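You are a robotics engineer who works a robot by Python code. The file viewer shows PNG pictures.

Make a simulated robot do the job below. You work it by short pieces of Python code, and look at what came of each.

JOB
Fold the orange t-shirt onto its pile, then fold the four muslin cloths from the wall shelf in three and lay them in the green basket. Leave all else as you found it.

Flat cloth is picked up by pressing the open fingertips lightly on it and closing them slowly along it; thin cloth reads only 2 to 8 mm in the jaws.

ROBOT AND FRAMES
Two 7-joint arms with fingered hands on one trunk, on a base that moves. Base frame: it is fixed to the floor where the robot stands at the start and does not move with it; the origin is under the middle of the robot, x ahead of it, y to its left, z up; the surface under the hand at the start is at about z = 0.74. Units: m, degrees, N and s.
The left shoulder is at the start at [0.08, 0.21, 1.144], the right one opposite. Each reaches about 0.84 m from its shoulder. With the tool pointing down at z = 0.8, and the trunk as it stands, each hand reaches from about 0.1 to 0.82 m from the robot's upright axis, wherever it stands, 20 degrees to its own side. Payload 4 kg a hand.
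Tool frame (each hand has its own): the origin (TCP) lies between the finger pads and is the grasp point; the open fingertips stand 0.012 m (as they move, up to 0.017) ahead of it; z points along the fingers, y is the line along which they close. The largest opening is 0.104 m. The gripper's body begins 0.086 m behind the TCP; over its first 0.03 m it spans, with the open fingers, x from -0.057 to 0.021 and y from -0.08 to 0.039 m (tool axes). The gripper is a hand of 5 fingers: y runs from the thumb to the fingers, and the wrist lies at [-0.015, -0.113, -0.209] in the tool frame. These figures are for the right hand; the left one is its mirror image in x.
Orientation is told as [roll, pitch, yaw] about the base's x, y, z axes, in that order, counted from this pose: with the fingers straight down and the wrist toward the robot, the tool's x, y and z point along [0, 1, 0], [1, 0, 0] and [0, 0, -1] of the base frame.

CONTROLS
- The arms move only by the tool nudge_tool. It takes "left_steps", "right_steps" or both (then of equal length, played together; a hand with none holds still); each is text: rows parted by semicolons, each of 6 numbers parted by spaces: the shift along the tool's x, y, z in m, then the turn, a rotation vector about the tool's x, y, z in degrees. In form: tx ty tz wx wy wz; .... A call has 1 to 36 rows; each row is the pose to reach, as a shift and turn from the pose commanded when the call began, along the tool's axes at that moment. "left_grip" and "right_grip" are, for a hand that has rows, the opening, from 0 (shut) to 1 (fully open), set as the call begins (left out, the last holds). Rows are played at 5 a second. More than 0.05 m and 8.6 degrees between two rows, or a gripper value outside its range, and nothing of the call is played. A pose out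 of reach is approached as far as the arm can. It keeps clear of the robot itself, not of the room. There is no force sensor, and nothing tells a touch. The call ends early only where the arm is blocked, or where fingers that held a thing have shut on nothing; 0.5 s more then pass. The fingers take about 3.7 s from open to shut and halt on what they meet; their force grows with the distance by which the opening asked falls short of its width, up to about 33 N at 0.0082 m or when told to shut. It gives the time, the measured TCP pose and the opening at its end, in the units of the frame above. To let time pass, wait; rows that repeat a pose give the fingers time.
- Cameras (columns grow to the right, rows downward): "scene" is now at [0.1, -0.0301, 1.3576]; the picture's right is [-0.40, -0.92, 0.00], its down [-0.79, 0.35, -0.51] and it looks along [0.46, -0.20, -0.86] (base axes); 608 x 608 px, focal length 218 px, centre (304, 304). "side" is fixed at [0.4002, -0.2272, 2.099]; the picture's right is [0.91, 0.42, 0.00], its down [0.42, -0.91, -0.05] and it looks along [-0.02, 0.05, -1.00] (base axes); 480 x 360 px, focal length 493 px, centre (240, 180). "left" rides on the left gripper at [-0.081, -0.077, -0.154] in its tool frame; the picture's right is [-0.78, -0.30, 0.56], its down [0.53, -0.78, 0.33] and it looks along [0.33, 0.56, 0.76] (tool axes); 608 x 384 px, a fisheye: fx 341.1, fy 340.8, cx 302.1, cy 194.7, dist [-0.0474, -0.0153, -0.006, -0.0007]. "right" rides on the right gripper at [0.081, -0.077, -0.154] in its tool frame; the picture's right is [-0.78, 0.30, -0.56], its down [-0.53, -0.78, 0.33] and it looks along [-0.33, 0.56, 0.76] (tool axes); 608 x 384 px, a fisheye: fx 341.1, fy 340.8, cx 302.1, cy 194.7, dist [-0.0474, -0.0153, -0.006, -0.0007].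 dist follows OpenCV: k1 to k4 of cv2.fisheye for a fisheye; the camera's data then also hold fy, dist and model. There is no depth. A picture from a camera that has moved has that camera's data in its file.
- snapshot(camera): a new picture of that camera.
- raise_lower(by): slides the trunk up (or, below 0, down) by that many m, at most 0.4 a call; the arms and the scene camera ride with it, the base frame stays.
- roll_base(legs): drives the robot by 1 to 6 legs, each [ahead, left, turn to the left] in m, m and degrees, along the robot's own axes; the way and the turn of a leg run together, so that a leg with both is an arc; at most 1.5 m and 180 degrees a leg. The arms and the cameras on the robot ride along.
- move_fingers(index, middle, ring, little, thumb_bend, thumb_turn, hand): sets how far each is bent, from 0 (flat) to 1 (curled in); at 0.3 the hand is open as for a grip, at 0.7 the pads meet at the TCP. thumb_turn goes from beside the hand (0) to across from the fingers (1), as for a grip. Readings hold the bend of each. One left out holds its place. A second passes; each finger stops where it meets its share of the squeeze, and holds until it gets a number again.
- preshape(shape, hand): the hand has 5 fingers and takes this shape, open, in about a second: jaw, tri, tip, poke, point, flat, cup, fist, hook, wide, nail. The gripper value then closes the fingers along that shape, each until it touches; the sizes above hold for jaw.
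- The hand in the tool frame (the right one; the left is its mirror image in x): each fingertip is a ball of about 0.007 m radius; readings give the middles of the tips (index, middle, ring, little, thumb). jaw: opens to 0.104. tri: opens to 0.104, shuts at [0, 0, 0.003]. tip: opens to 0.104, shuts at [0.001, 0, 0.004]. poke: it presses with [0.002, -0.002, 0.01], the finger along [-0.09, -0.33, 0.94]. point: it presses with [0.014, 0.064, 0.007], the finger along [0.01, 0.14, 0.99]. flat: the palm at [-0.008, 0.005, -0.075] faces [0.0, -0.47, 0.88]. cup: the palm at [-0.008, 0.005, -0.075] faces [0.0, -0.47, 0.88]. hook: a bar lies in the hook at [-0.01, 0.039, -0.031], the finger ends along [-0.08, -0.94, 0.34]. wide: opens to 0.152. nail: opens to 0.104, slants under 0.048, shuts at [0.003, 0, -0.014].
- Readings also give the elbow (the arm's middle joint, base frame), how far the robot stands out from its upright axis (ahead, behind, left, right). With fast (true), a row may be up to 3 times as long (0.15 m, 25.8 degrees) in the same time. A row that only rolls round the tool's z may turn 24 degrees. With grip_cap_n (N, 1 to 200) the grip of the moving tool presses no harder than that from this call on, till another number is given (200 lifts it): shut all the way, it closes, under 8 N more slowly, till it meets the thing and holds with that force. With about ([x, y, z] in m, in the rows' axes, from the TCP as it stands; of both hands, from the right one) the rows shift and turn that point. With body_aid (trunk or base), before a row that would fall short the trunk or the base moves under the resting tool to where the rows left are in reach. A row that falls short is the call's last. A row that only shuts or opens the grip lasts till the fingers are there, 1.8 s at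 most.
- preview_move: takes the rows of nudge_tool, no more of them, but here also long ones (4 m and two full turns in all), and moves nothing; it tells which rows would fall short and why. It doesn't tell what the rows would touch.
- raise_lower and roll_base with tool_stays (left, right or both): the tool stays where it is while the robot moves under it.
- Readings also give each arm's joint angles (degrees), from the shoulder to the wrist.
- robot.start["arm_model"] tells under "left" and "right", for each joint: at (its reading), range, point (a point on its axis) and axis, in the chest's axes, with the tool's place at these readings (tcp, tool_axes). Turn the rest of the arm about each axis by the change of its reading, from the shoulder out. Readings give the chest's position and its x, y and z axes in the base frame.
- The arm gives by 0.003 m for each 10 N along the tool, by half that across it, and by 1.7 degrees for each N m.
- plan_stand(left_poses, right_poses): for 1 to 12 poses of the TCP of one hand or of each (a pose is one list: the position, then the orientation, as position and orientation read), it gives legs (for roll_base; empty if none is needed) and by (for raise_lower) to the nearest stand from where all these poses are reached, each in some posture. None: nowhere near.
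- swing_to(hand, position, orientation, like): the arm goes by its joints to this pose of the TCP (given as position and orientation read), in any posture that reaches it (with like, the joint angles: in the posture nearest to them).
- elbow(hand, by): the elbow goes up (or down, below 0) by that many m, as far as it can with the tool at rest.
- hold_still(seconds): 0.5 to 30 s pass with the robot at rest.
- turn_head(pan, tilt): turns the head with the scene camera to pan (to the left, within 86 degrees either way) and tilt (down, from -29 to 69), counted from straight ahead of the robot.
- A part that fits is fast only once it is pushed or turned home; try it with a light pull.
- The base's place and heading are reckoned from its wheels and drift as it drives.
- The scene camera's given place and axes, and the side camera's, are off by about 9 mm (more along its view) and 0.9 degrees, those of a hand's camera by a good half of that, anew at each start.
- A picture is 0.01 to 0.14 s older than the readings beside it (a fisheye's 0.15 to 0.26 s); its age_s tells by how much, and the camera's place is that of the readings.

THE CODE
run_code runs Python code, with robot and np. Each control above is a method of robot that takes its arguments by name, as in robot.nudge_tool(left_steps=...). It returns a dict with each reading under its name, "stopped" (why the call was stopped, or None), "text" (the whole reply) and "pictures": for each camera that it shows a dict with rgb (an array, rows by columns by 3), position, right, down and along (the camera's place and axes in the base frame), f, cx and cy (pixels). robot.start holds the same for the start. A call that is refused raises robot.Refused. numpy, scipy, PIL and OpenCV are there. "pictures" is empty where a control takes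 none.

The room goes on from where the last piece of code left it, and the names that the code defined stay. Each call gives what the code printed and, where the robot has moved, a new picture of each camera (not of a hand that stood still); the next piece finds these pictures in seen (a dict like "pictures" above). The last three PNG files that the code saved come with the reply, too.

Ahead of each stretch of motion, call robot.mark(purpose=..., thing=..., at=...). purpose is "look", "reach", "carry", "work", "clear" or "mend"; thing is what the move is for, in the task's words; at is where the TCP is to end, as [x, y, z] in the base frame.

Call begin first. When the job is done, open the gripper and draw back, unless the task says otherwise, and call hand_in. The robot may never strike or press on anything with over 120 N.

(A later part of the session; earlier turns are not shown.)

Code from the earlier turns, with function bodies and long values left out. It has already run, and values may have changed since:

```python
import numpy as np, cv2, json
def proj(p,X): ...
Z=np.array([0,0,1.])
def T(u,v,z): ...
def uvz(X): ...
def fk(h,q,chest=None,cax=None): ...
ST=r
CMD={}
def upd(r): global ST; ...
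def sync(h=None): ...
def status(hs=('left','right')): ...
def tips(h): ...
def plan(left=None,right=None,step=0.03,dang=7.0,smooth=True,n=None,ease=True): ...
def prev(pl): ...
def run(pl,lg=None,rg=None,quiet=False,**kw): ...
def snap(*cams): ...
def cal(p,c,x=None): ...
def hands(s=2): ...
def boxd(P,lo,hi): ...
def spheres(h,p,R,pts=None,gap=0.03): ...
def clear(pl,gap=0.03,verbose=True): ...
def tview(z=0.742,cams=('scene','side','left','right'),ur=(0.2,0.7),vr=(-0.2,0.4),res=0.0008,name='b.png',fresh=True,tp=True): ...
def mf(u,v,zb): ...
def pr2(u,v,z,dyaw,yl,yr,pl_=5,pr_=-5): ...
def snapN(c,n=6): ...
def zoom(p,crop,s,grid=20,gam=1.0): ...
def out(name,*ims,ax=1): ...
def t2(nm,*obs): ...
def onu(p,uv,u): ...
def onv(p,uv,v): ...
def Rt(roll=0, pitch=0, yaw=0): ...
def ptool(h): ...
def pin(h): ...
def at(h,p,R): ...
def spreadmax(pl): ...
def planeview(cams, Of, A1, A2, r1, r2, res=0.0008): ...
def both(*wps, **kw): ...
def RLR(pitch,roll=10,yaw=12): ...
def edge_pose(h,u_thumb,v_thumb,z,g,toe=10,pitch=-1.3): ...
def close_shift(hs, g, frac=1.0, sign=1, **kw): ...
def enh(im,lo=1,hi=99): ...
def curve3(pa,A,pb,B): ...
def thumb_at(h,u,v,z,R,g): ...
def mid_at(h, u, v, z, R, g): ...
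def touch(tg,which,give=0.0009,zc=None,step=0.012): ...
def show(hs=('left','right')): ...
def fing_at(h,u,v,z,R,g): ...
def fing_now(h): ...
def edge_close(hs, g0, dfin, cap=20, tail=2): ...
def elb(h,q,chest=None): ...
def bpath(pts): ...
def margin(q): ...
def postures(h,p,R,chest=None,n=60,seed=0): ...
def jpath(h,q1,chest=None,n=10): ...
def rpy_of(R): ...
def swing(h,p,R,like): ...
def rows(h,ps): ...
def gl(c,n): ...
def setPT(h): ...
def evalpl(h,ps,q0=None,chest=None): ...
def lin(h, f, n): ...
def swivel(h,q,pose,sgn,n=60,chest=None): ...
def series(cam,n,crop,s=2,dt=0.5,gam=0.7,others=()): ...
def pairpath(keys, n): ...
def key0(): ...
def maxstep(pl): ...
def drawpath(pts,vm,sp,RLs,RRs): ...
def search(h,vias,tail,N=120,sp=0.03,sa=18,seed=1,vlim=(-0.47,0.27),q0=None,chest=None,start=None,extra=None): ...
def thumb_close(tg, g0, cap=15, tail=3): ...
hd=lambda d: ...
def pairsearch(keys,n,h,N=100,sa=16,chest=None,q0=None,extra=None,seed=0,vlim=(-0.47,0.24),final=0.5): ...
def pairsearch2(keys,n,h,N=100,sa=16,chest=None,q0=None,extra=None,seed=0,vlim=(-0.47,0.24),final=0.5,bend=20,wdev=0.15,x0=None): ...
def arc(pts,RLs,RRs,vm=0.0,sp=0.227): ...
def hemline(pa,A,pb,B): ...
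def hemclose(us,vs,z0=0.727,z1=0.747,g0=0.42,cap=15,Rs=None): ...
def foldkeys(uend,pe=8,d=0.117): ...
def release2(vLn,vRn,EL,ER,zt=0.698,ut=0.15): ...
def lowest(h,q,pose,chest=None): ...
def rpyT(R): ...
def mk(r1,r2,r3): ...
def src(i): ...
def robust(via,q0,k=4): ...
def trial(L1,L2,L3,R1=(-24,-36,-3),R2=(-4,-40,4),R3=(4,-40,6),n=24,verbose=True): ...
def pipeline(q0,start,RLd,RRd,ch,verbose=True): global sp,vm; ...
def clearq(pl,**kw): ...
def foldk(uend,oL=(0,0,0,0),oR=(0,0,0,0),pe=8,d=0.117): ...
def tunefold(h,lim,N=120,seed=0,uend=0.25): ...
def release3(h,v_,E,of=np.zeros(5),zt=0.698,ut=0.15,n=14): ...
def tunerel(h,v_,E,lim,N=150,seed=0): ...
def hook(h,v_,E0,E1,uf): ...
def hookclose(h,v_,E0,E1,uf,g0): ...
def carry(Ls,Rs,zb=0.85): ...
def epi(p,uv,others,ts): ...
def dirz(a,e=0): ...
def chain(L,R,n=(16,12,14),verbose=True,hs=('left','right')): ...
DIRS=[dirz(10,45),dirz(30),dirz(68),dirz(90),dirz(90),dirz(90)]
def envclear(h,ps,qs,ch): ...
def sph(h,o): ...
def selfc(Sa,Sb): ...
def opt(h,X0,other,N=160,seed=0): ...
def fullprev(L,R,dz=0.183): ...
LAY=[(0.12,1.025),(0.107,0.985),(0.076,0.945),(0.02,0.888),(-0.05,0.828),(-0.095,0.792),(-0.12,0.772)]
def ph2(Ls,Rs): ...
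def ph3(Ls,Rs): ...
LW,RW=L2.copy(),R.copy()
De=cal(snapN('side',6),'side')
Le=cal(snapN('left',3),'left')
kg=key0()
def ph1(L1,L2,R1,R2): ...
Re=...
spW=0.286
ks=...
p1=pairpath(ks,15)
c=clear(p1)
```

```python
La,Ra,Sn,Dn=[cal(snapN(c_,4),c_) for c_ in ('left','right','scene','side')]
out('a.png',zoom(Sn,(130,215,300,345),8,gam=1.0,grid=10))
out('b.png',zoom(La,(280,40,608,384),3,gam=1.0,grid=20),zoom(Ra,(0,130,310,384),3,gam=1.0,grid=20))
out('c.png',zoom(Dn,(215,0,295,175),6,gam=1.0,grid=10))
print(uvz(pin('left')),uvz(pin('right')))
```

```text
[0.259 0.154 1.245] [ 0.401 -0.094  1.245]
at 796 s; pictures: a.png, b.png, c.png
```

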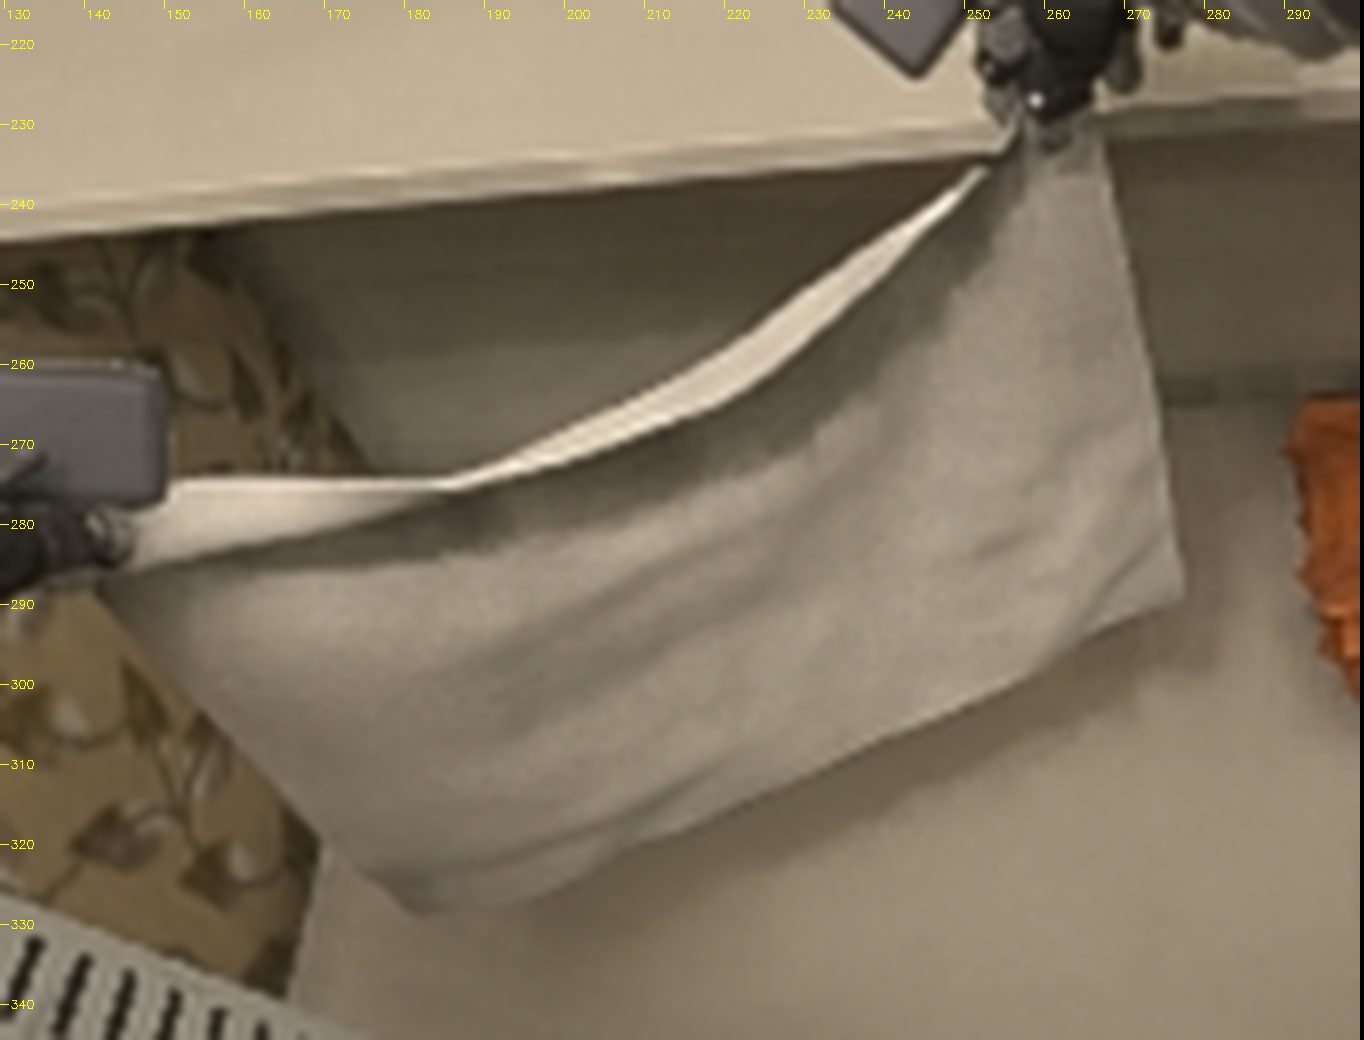

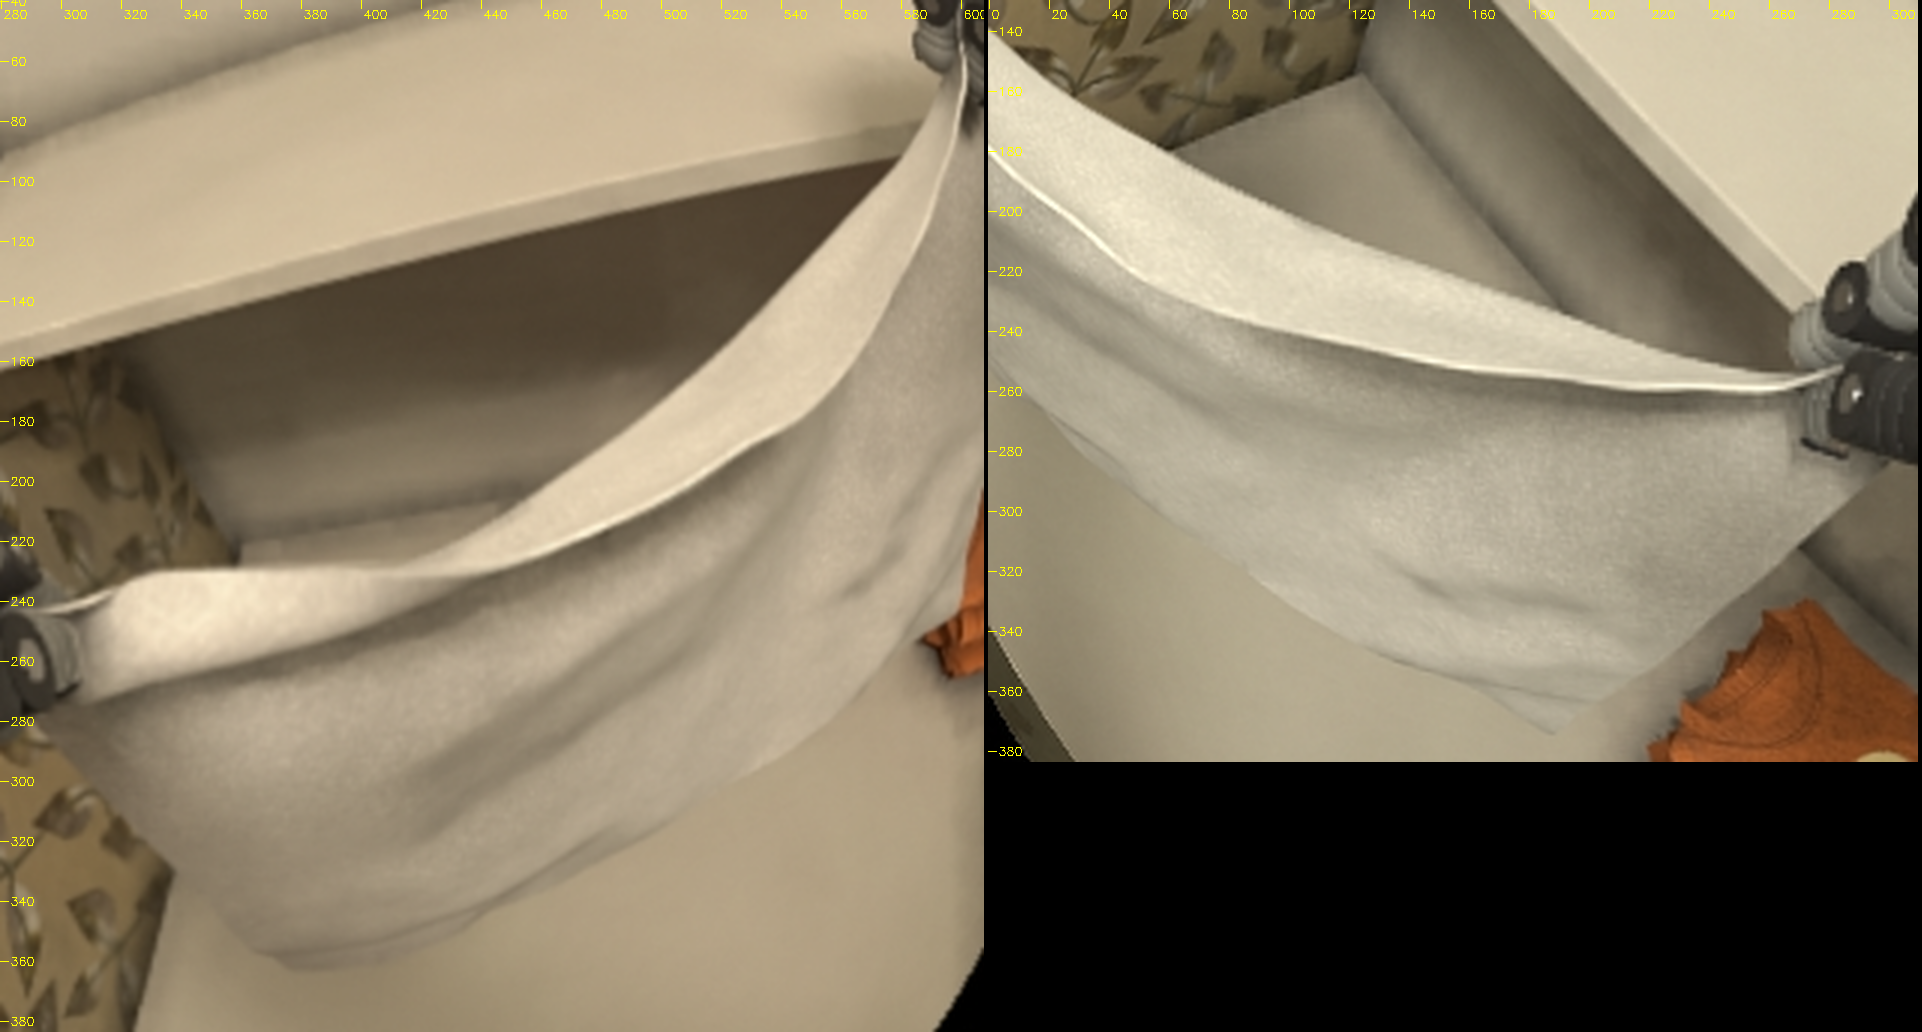

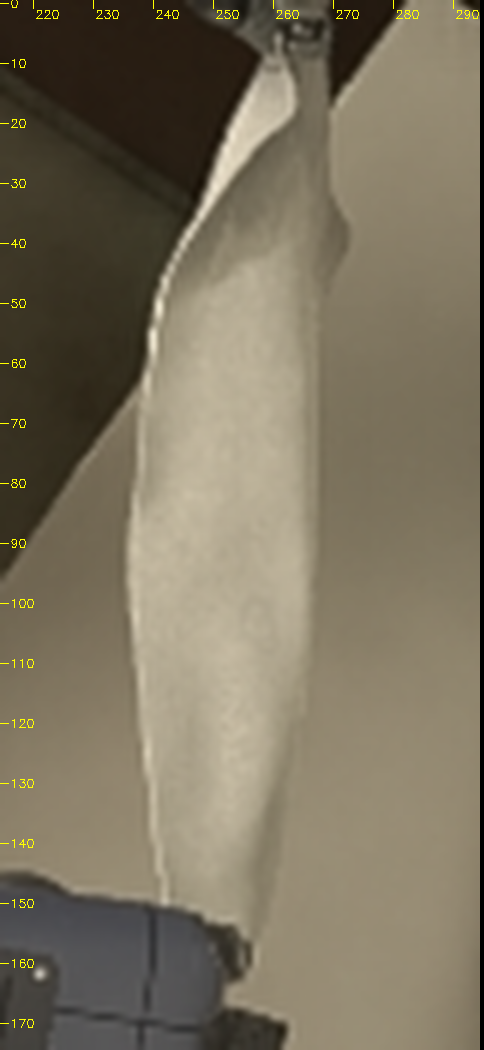

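```python
D_=t2('D',(La,(375,362)),(Sn,(181,328.5))); C_=t2('C',(Ra,(187,374)),(Sn,(277.5,289)))
print(np.linalg.norm(D_-C_),np.linalg.norm(D_-pin('left')),np.linalg.norm(C_-pin('right')),proj(Dn,D_))
e_=dirz(30); print((D_-pin('left'))@e_,(C_-pin('right'))@e_)
spW=0.290; uM=0.196+spW/2
def ph2(Ls,Rs):
    P_=[(0,T(0.33,0.03,1.062),30,0.286),(0.55,T(uM-0.004,0.09,1.05),68,0.288),(1,T(uM,LAY[0][0],LAY[0][1]),90,spW)]
    return [(t,p,dirz(a),s,Rt(*l),Rt(*r)) for (t,p,a,s),l,r in zip(P_,Ls,Rs)]
def prev23(L,R,dz=0.183):
    p2=pairpath(ph2(L[1:4],R[1:4]),14); p3=pairpath(ph3(L[3:6],R[3:6]),18)
    P_={h:[(p+dz*Z,R_) for p,R_ in p2[h]+p3[h]] for h in p2}
    r=robot.preview_move(**{h+'_steps':rows(h,ps) for h,ps in P_.items()}); print(r['text'].split('\n')[0][:400])
    for h in P_:
        qs,es,m=evalpl(h,P_[h]); print(h,round(m),np.round(qs[13]),np.round(qs[-1]),np.array(qs)[:,3].min().round())
prev23(LW,RW)
```

```text
D [0.284 0.187 1.008] [2.1 2.1]
C [ 0.4   -0.113  0.998] [1.4 1.4]
0.3214682221536745 0.24054117687836832 0.24760257106614056 [271.568  39.927]
0.016184750783630106 -0.01516685606323893
every row is in reach
left 5 [ -59.   49.   49.  120.  -89. -103.   33.] [-89.  35.  67.  82. -61. -97.  96.] 82.0
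right 17 [-21.  67. -21.  21. 114. -36. -78.] [ -7.  64. -63.  22.  69. -44. -55.] 19.0
at 798 s; pictures: scene, side
```

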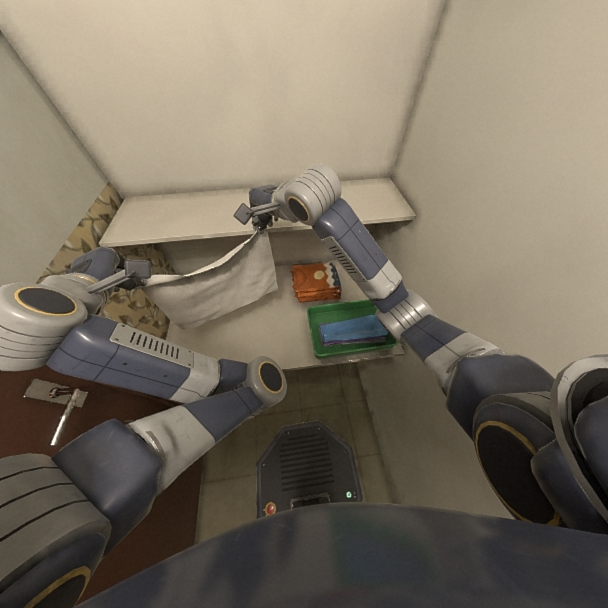

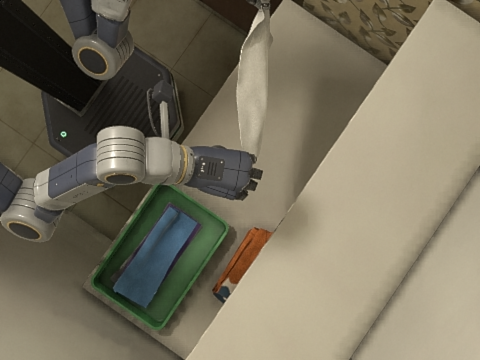

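```python
DZ=0.183; spW=0.288; uM=0.196+spW/2
LAY=[(0.115,1.015),(0.102,0.978),(0.072,0.94),(0.018,0.885),(-0.05,0.827),(-0.095,0.792),(-0.12,0.772)]
def ev23(h,X,other,n=(6,8)):
    L_,R_=(X,other) if h=='left' else (other,X)
    ps=pairpath(ph2(L_[1:4],R_[1:4]),n[0])[h]+pairpath(ph3(L_[3:6],R_[3:6]),n[1])[h]
    up=[(p+DZ*Z,Rq) for p,Rq in ps]; qs,es,m=evalpl(h,up)
    err=max(np.linalg.norm(fk(h,q)[0]-p[0]) for q,p in zip(qs,up))
    S=[spheres(h,p,Rq,fk(h,q)[2]-DZ*Z,0.0) for (p,Rq),q in zip(ps,qs)]
    ec=min((np.min([boxd(uvz(s[:,:3]),*b) for b in (((0.514,-1,1.146),(1,1,1.163)),((0.198,-1,0.7),(1,1,0.74)),((0.495,-0.39,0.7),(0.67,-0.17,0.83)),((0.213,-0.561,0.74),(0.443,-0.219,0.796)))],0)-s[:,3]).min() for s,_ in S)
    return np.array(qs),es,m,err,S,ec
def opt2(h,X0,other,N=200,seed=0):
    rs=np.random.RandomState(seed); cur=np.array(X0,float); cb=-1e9; oh='right' if h=='left' else 'left'
    So=ev23(oh,other,X0)[4]
    for i in range(N):
        sc=8 if i<N*0.4 else 5 if i<N*0.75 else 3
        X=cur+np.round(rs.randn(6,3)*sc*(rs.rand(6,1)<0.5))*(i>0); X[:2]=cur[:2]
        X[:,1]=np.clip(X[:,1],-60,15); X[-1,1]=np.clip(X[-1,1],-38,12)
        Q,es,m,err,S,ec=ev23(h,X,other); sc_=selfc(S,So)
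        dev=np.array([np.degrees(np.arccos(np.clip(Rt(*x)[:,0]@d,-1,1))) for x,d in zip(X,DIRS)])
        sing=np.abs(Q[:,5]).min() if (np.sign(Q[:,5])==np.sign(Q[0,5])).all() else 0
        c=min(m,20)-2000*max(0,err-0.001)-0.8*max(0,18-sing)-0.1*dev.sum()-0.5*np.maximum(dev-38,0).sum()-700*max(0,0.028-ec)-500*max(0,0.04-sc_[0])-500*max(0,-0.46-es[:,1].min())-0.03*np.abs(np.diff(X,2,axis=0)).sum()-1.0*max(0,36-Q[:,3].min())
        if c>cb: cb=c; cur=X; info=(round(m),round(sing),Q[:,3].min().round(),dev.round(),round(ec,3),sc_)
    print(h,round(cb,1),cur.astype(int).tolist(),info); return cur
RW2=opt2('right',RW,LW,seed=1); LW2=opt2('left',LW,RW2,seed=1)
prev23(LW2,RW2)
```

```text
right -0.0 [[37, -25, 3], [6, -20, 23], [10, -53, 46], [6, -60, 48], [-2, -37, 60], [-23, -14, 73]] (34, 17, np.float64(36.0), array([15.,  7., 15., 37., 31., 31.]), np.float64(0.031), (0.042, 'forearm', 'cam', 13))
left -2.4 [[29, -4, -9], [-11, -22, 25], [-1, -20, 73], [-3, 4, 85], [-1, 10, 86], [-2, 12, 85]] (9, 88, np.float64(82.0), array([21., 14.,  5.,  6.,  4.,  5.]), np.float64(0.067), (0.041, 'elbow', 'elbow', 5))
every row is in reach
left 7 [ -54.   55.   52.  117.  -88. -107.   34.] [-87.  40.  72.  82. -63. -97. 100.] 82.0
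right 34 [ -25.   53.  -13.   38.  120.  -21. -105.] [  6.  49. -52.  39.  81. -33. -82.] 36.0
at 801 s; pictures: scene, side
```

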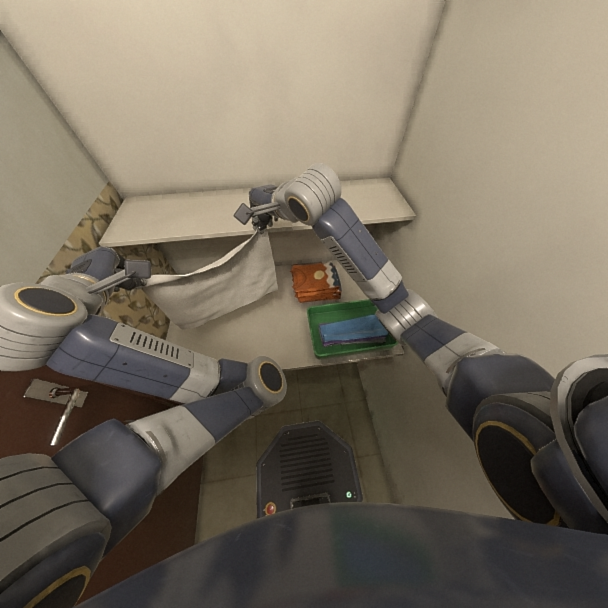

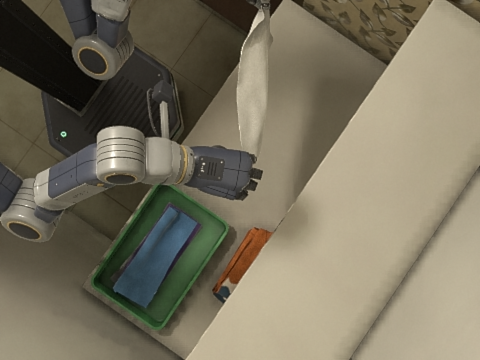

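```python
c=clear({h:[(CMD[h][0]-d*Z,CMD[h][1]) for d in (0.03,0.06,0.09,0.12)] for h in CMD},gap=0.0)
if c>0.025:
    robot.mark(purpose='carry',thing='white muslin cloth',at=[round(float(x),3) for x in T(0.484,-0.12,0.772)])
    r=robot.raise_lower(by=-0.183); upd(r); sync(); status()
    ks=ph2(LW2[1:4],RW2[1:4]); ks[0]=key0()
    p2=pairpath(ks,17); print(maxstep(p2)); c=clear(p2,gap=0.0)
    if prev(p2) and c>0.02:
        run(p2)
```

```text
left end q [-93.  14. 115. 131.  -0. -66.  -3.] joint margin 11 (j4,row 0)
right end q [  9.  39. -45.  89.  16. -60.  22.] joint margin 42 (j6,row 0)
{}
t 803.6 stopped None chest z 1.1977
left pos [0.284 0.106 1.064] err mm [0. 0. 0.] rpy [-10.8, -22.0, 15.2] gap 0.0 elbow uvz [ 0.042 -0.061  0.976] q [-37.4, 44.4, 59.0, 136.1, -19.6, -96.0, -22.5]
right pos [ 0.381 -0.162  1.065] err mm [0. 0. 0.] rpy [5.9, -20.1, 13.1] gap 0.0 elbow uvz [ 0.125 -0.377  1.015] q [4.8, 55.5, -39.5, 91.6, 23.5, -76.3, 24.6]
[(np.float64(0.008), np.float64(6.9)), (np.float64(0.018), np.float64(5.5))]
left end q [ -54.   55.   53.  117.  -88. -107.   34.] joint margin 8 (j6,row 16)
right end q [ -25.   53.  -13.   37.  120.  -22. -106.] joint margin 35 (j4,row 16)
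{'shelf': (0.03, 'right', 'hand', 9), 'self': (0.037, 'elbow', 'elbow', 16)}
preview 17 rows: every row is in reach
t 808.7 stopped None chest z 1.1973
left pos [0.217 0.081 1.016] err mm [ 0.4 -0.6 -0.4] rpy [-2.9, 3.8, 75.3] gap 0.0 elbow uvz [ 0.005 -0.16   1.05 ] q [-60.3, 62.6, 60.9, 117.1, -93.8, -98.1, 34.3]
right pos [0.494 0.03  1.017] err mm [-0.1  0.6  0. ] rpy [6.6, -59.7, 37.8] gap 0.0 elbow uvz [ 0.098 -0.251  1.001] q [-25.4, 52.9, -12.1, 38.5, 117.1, -21.1, -102.9]
at 809 s; pictures: scene, right, left, side
```

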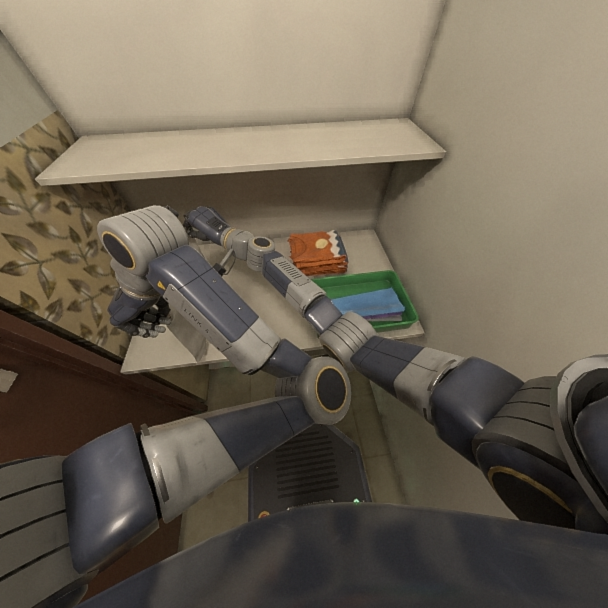

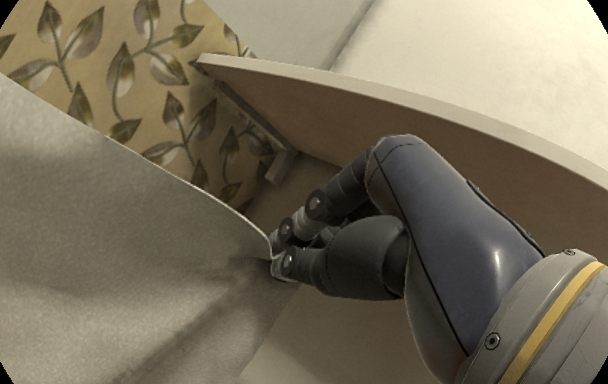

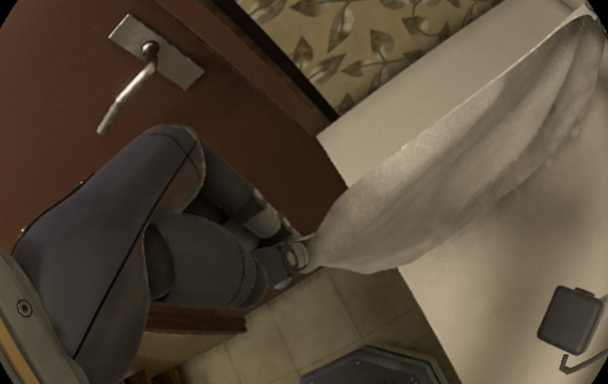

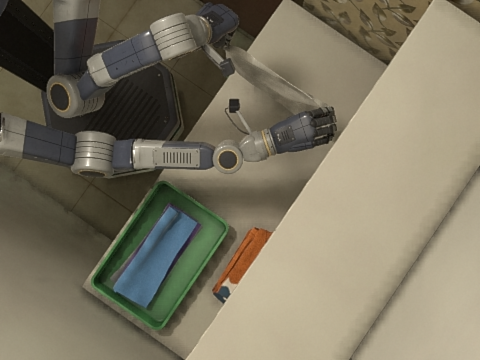

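```python
La,Ra,Sn,Dn=[cal(snapN(c_,4),c_) for c_ in ('left','right','scene','side')]
out('a.png',zoom(Sn,(130,280,250,390),8,gam=0.9,grid=10),zoom(Dn,(205,25,345,135),7,gam=0.9,grid=10))
out('b.png',zoom(La,(280,0,608,330),3,gam=0.9,grid=20))
ks=ph3(LW2[3:6],RW2[3:6]); ks[0]=key0()
p3=pairpath(ks,22); print(maxstep(p3)); c=clear(p3,gap=0.0); prev(p3)
for h in p3:
    qs,es,m=evalpl(h,p3[h]); print(h,es[::4].round(2).tolist())
print(proj(La,T(0.18,0.115,0.77)),proj(Sn,T(0.18,0.115,0.77)))
```

```text
[(np.float64(0.019), np.float64(0.7)), (np.float64(0.019), np.float64(3.2))]
left end q [-90.  48.  84.  81. -73. -89.  97.] joint margin 17 (j6,row 6)
right end q [  5.  48. -48.  39.  78. -34. -82.] joint margin 34 (j4,row 10)
{'pile': (0.031, 'right', 'thumb', 21), 'basket': (0.047, 'right', 'thumb', 21), 'self': (0.019, 'elbow', 'upper', 0)}
preview 22 rows: every row is in reach
left [[0.0, -0.16, 1.04], [-0.03, -0.15, 1.02], [-0.07, -0.15, 1.0], [-0.11, -0.15, 1.0], [-0.12, -0.14, 0.99], [-0.13, -0.14, 1.0]]
right [[0.1, -0.25, 1.0], [0.11, -0.28, 1.0], [0.11, -0.31, 1.0], [0.12, -0.34, 1.0], [0.11, -0.36, 0.99], [0.1, -0.38, 0.99]]
[385.511 296.555] [208.38  364.939]
at 815 s; pictures: scene, side, a.png, b.png
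```

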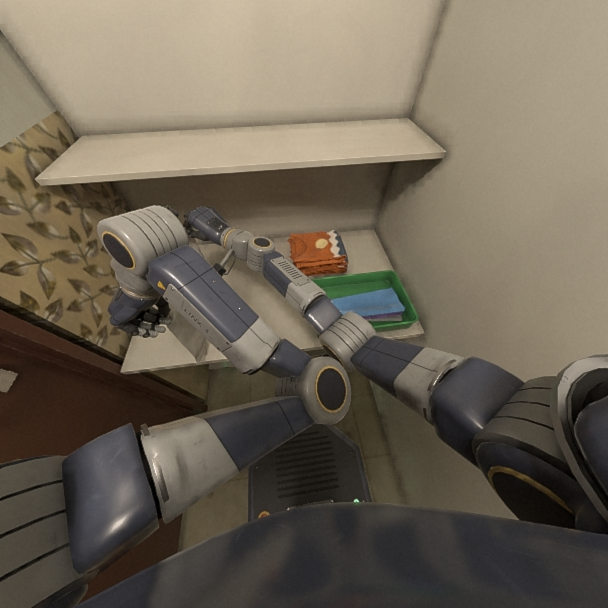

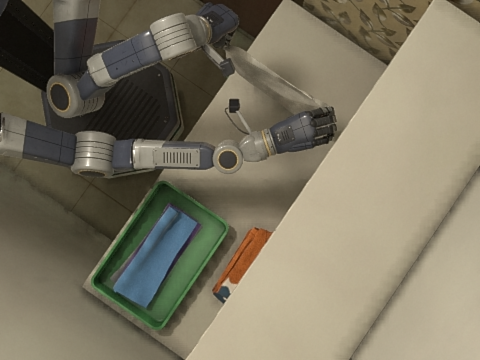

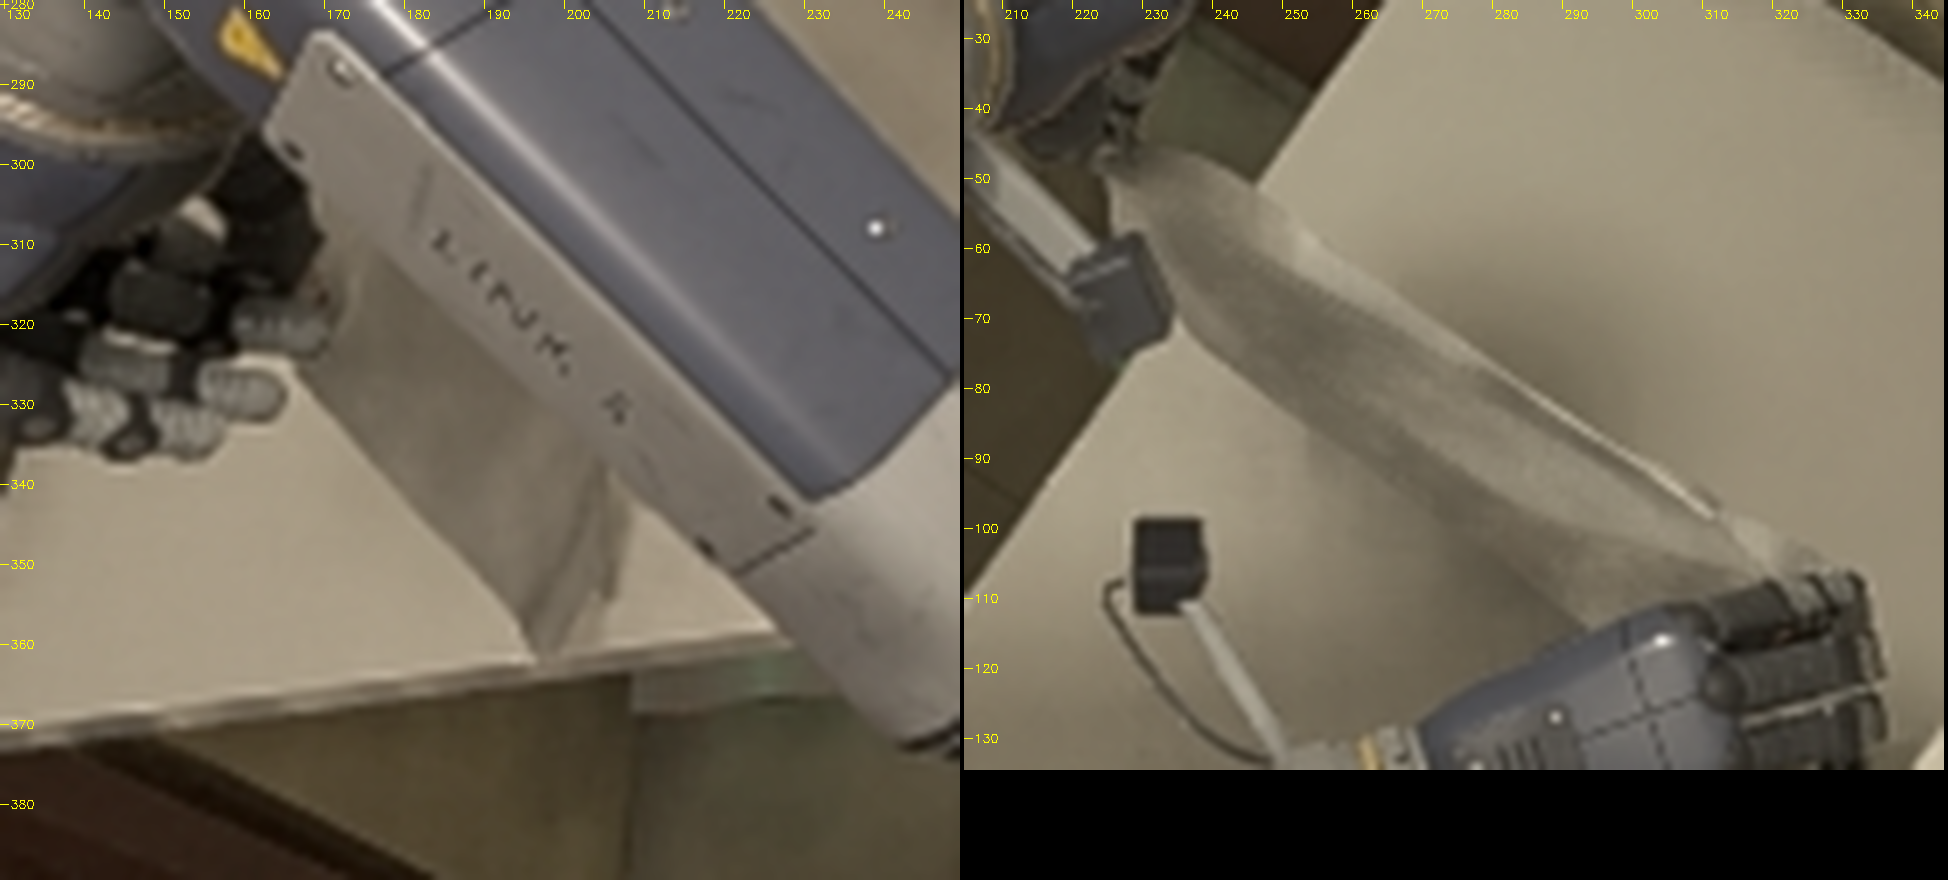

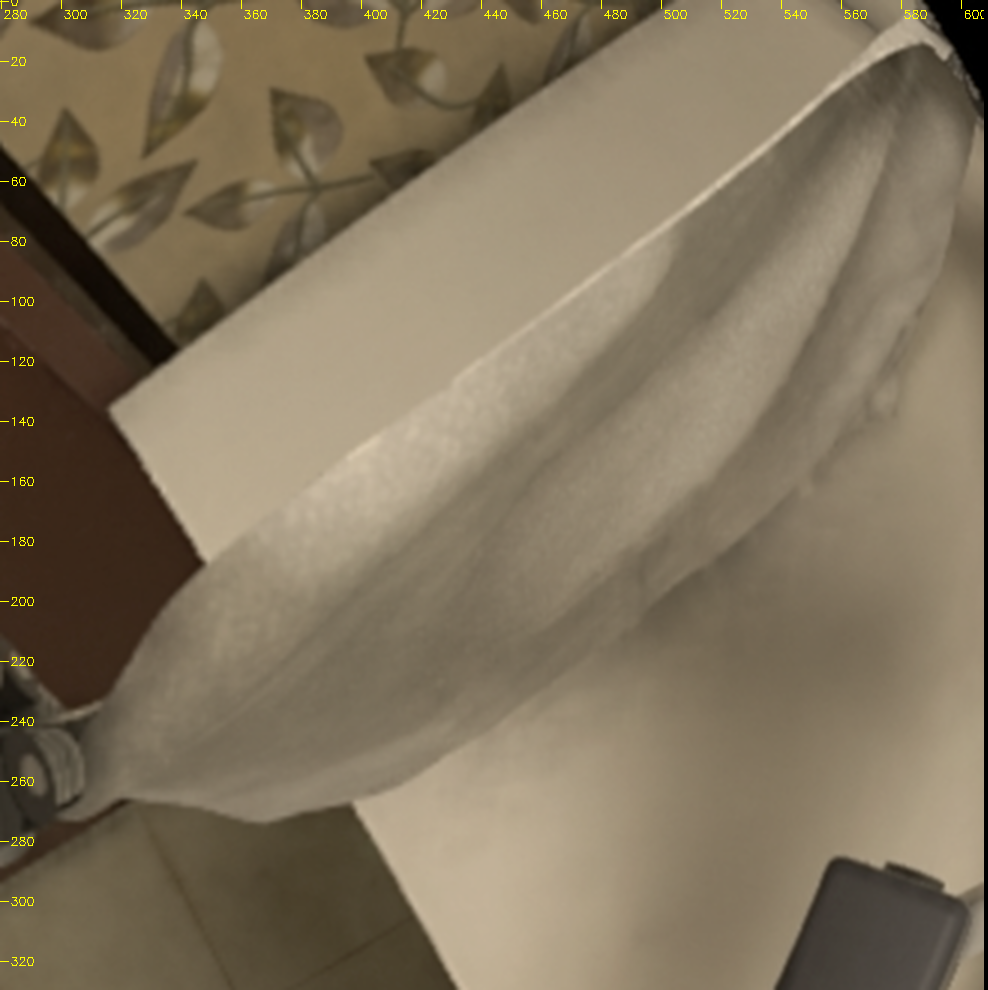

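```python
D_=t2('D',(La,(366,274)),(Sn,(197,362)))
t2('D2',(La,(410,263)),(Sn,(205.5,354)))
spW=0.291; uM=0.193+spW/2
for Le_ in ((-2,12,85),(-2,0,80),(-2,-10,78),(-5,-18,72),(-10,-15,75),(5,-15,70)):
    Ls=[LW2[3],(np.array(LW2[3])+np.array(Le_))/2,Le_]
    ks=ph3(Ls,RW2[3:6]); ks[0]=key0(); p3=pairpath(ks,22)
    qs,es,m=evalpl('left',p3['left']); q2,e2,m2=evalpl('right',p3['right']); print(Le_,round(m),np.round(qs[-1]),es[-1].round(2),np.array(q2)[:,3].min().round(),clearq({h:p3[h][4:] for h in p3},gap=0.0))
```

```text
D [0.181 0.141 0.799] [4.5 4.5]
D2 [0.225 0.136 0.75 ] [1. 1.]
(-2, 12, 85) 16 [-90.  48.  84.  82. -72. -90.  97.] [-0.13 -0.14  0.99] 36.0 (0.031, "{'pile': (0.031, 'right', 'thumb', 17), 'basket': (0.047, 'right', 'thumb', 17), 'self': (0.043, 'cam', 'cam', 17)}")
(-2, 0, 80) 14 [-91.  45.  78.  74. -81. -93. 102.] [-0.13 -0.13  0.98] 36.0 (0.031, "{'pile': (0.031, 'right', 'thumb', 17), 'basket': (0.047, 'right', 'thumb', 17), 'self': (0.022, 'wrist', 'forearm', 17)}")
(-2, -10, 78) 14 [-90.  44.  73.  66. -88. -96. 107.] [-0.13 -0.13  0.98] 36.0 (0.031, "{'pile': (0.031, 'right', 'thumb', 17), 'basket': (0.047, 'right', 'thumb', 17), 'self': (-0.003, 'wrist', 'forearm', 17)}")
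(-5, -18, 72) 9 [-94.  40.  71.  64. -92. -95. 110.] [-0.14 -0.11  0.96] 36.0 (0.031, "{'pile': (0.031, 'right', 'thumb', 17), 'basket': (0.047, 'right', 'thumb', 17), 'self': (0.007, 'wrist', 'forearm', 17)}")
(-10, -15, 75) 6 [-97.  39.  73.  68. -89. -93. 113.] [-0.15 -0.1   0.96] 36.0 (0.031, "{'pile': (0.031, 'right', 'thumb', 17), 'basket': (0.047, 'right', 'thumb', 17), 'self': (0.016, 'wrist', 'forearm', 17)}")
(5, -15, 70) 15 [-87.  44.  70.  60. -91. -98. 101.] [-0.12 -0.13  0.98] 36.0 (0.031, "{'pile': (0.031, 'right', 'thumb', 17), 'basket': (0.046, 'left', 'thumb', 17), 'self': (-0.013, 'wrist', 'forearm', 17)}")
at 815 s; pictures: none, as the robot has not moved
```

```python
Le_=(-3,9,83); Ls=[LW2[3],(np.array(LW2[3])+np.array(Le_))/2,Le_]
ks=ph3(Ls,RW2[3:6]); ks[0]=key0(); p3=pairpath(ks,22); print(clearq(p3,gap=0.0))
if prev(p3):
    run(p3)
    tview(0.743,cams=('scene','side','left','right'),ur=(0.12,0.56),vr=(-0.22,0.24),res=0.0006)
```

```text
(0.031, "{'pile': (0.031, 'right', 'thumb', 21), 'basket': (0.047, 'right', 'thumb', 21), 'self': (0.02, 'elbow', 'upper', 0)}")
preview 22 rows: every row is in reach
t 822.7 stopped None chest z 1.1969
left pos [ 0.175 -0.151  0.774] err mm [ 0.9 -1.7  0.5] rpy [-3.1, 9.3, 73.1] gap 0.0 elbow uvz [-0.136 -0.137  0.987] q [-91.8, 46.0, 82.2, 81.5, -73.3, -90.1, 97.8]
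right pos [ 0.454 -0.198  0.775] err mm [-0.7  1.5 -0.1] rpy [-22.7, -14.1, 63.4] gap 0.0 elbow uvz [ 0.1   -0.38   0.986] q [5.4, 47.9, -48.6, 39.8, 77.6, -33.9, -81.3]
at 824 s; pictures: scene, right, left, side, b.png
```

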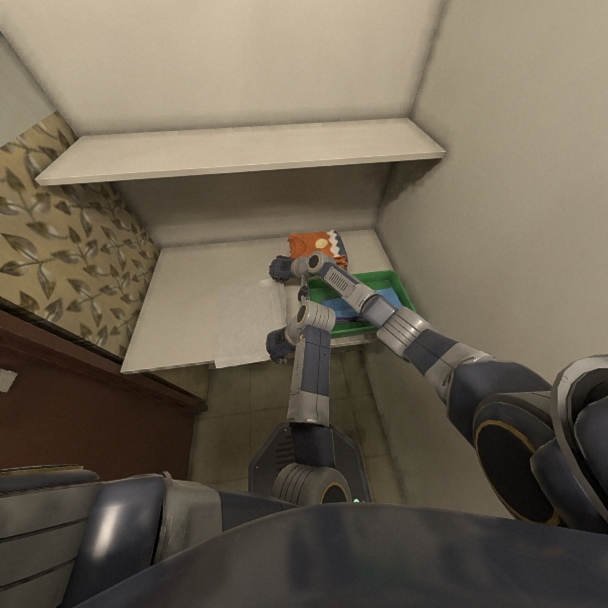

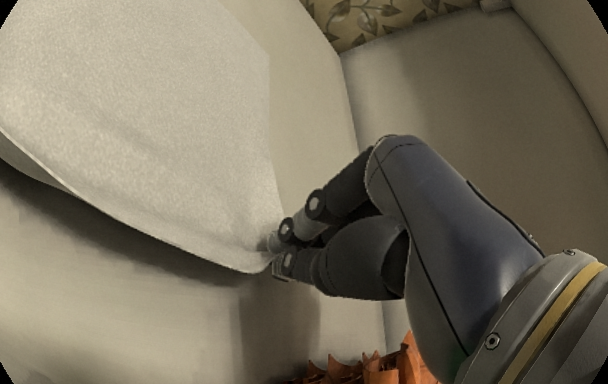

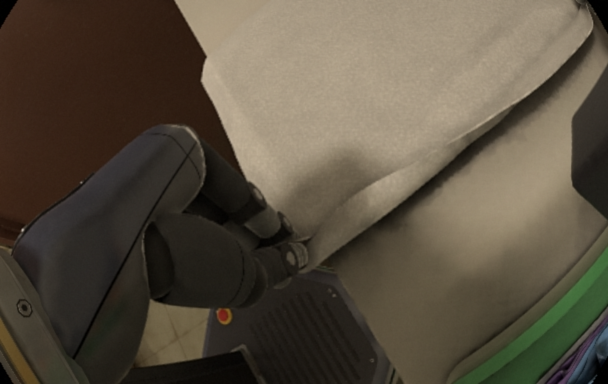

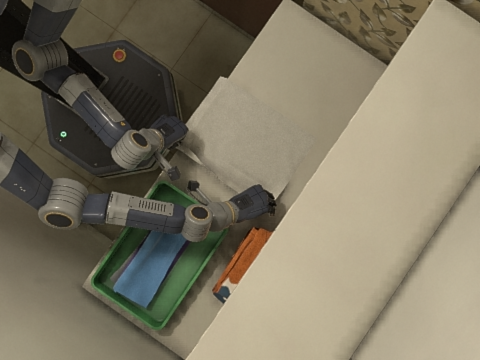

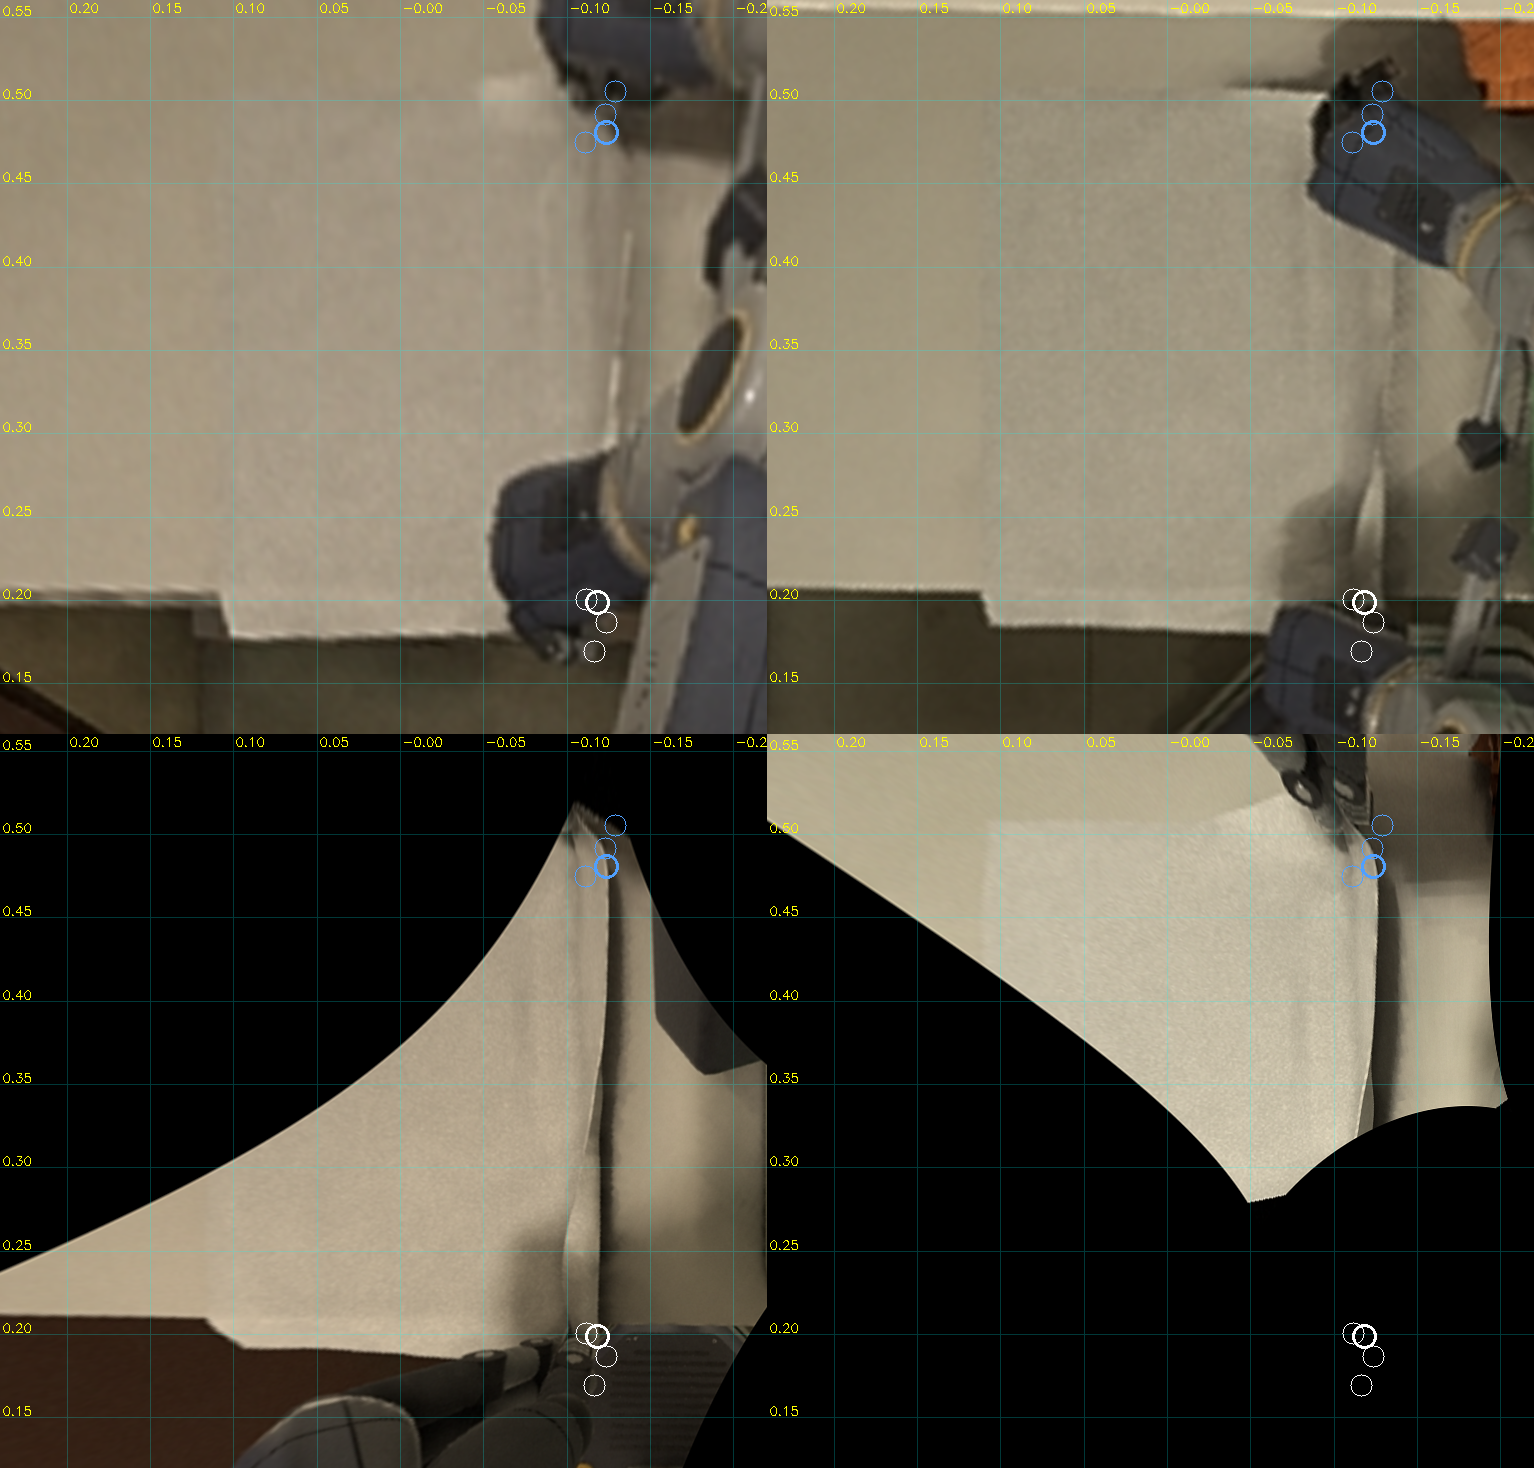

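```python
pL,RL0=CMD['left']; pR,RR0=CMD['right']
dl=[(0,-0.003,0),(0,-0.006,0),(0,-0.011,0),(0,-0.018,0),(0,-0.026,0),(0,-0.034,0.001),(-0.002,-0.040,0.005),(-0.006,-0.042,0.014)]
dr=[(0,-0.002,0),(0,-0.005,0),(-0.002,-0.008,0),(-0.005,-0.011,0.001),(-0.009,-0.014,0.003),(-0.014,-0.017,0.008),(-0.019,-0.019,0.018),(-0.024,-0.02,0.032)]
rel={'left':[(pL+T(*d),Rt(-3,9+10*min(1,-d[1]/0.04),83)) for d in dl],'right':[(pR+T(*d),RR0) for d in dr]}
print(clearq(rel,gap=0.026))
EL,ER=Rt(0,-56,-12),Rt(0,-56,12); vL,vR=0.089,-0.134
sv=dict(CMD); qr={h:evalpl(h,rel[h])[0][-1] for h in rel}
def goround(a1,a2,b1,b2,n=26):
    CMD.update({h:rel[h][-1] for h in rel})
    try:
        return plan(left=[(T(0.16,-0.10,0.85),Rt(*a1)),(T(0.13,0.04,0.83),Rt(*a2)),thumb_at('left',0.135,vL+0.003,0.745,Rt(0,-48,-8),0.42),thumb_at('left',0.15,vL,0.704,EL,0.42)],
            right=[(T(0.42,-0.15,0.87),Rt(*b1)),(T(0.25,-0.15,0.86),Rt(*b2)),thumb_at('right',0.14,vR-0.002,0.765,Rt(0,-50,14),0.42),thumb_at('right',0.15,vR,0.704,ER,0.42)],step=0.025,dang=7,n=n)
    finally: CMD.update(sv)
for a1,a2,b1,b2 in (((0,10,55),(0,-20,15),(-15,-22,55),(-5,-38,28)),((-10,10,50),(-15,-15,5),(-5,-22,55),(5,-38,28)),((10,10,50),(15,-15,10),(-25,-22,55),(-15,-38,28)),((0,15,30),(0,-5,-10),(-15,-10,45),(-5,-25,15))):
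    g_=goround(a1,a2,b1,b2); P_={h:rel[h]+g_[h] for h in rel}
    for h in P_:
        qs,es,m=evalpl(h,P_[h]); print(h,round(m),np.round(qs[-1]),es[-1].round(2),es[:,1].min().round(2),es[:,1].max().round(2),np.abs(np.array(qs)[:,5]).min().round())
    print(maxstep(P_),clearq(P_,gap=0.04))
```

```text
(0.03, "{'pile': (0.03, 'right', 'thumb', 0), 'basket': (0.032, 'right', 'thumb', 4), 'self': (0.024, 'cam', 'cam', 7)}")
left -73 [-151.   28.  189.   75.  -55.   66.   40.] [-0.24 -0.    0.94] -0.15 0.08 11.0
right 33 [-17. -20. -29.  69.  39.  55. -38.] [-0.22 -0.39  0.92] -0.43 -0.28 3.0
[(np.float64(0.02), np.float64(6.0)), (np.float64(0.024), np.float64(3.4))] (0.03, "{'pile': (0.031, 'right', 'thumb', 1), 'basket': (0.03, 'right', 'thumb', 4), 'self': (0.024, 'cam', 'cam', 20)}")
left -105 [-212.   36.  198.   75.    8.   52.    6.] [-0.27  0.18  0.97] -0.15 0.18 2.0
right 1 [  52.  -43.  -28.   69.  130.  -59. -171.] [-0.25 -0.18  0.99] -0.43 -0.18 18.0
[(np.float64(0.02), np.float64(6.2)), (np.float64(0.024), np.float64(3.7))] (0.03, "{'pile': (0.031, 'right', 'thumb', 1), 'basket': (0.03, 'right', 'thumb', 4), 'self': (0.024, 'cam', 'cam', 7)}")
left -74 [-152.   28.  190.   75.  -54.   65.   40.] [-0.25  0.    0.94] -0.15 0.09 11.0
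right 23 [ 23. -32. -35.  69.  -6.  49. -13.] [-0.27 -0.29  0.95] -0.42 -0.29 0.0
[(np.float64(0.024), np.float64(6.5)), (np.float64(0.028), np.float64(4.0))] (0.03, "{'pile': (0.031, 'right', 'thumb', 1), 'basket': (0.03, 'right', 'thumb', 4), 'self': (-0.017, 'cam', 'cam', 22)}")
left -81 [-178.   31.  195.   75.  149.  -56. -151.] [-0.28  0.07  0.95] -0.15 0.11 11.0
right 13 [ 48. -41. -30.  69. -45.  57.   7.] [-0.26 -0.19  0.98] -0.42 -0.19 2.0
[(np.float64(0.027), np.float64(7.0)), (np.float64(0.032), np.float64(4.9))] (0.03, "{'pile': (0.031, 'right', 'thumb', 1), 'basket': (0.03, 'right', 'thumb', 4), 'self': (0.024, 'cam', 'forearm', 12)}")
at 824 s; pictures: none, as the robot has not moved
```

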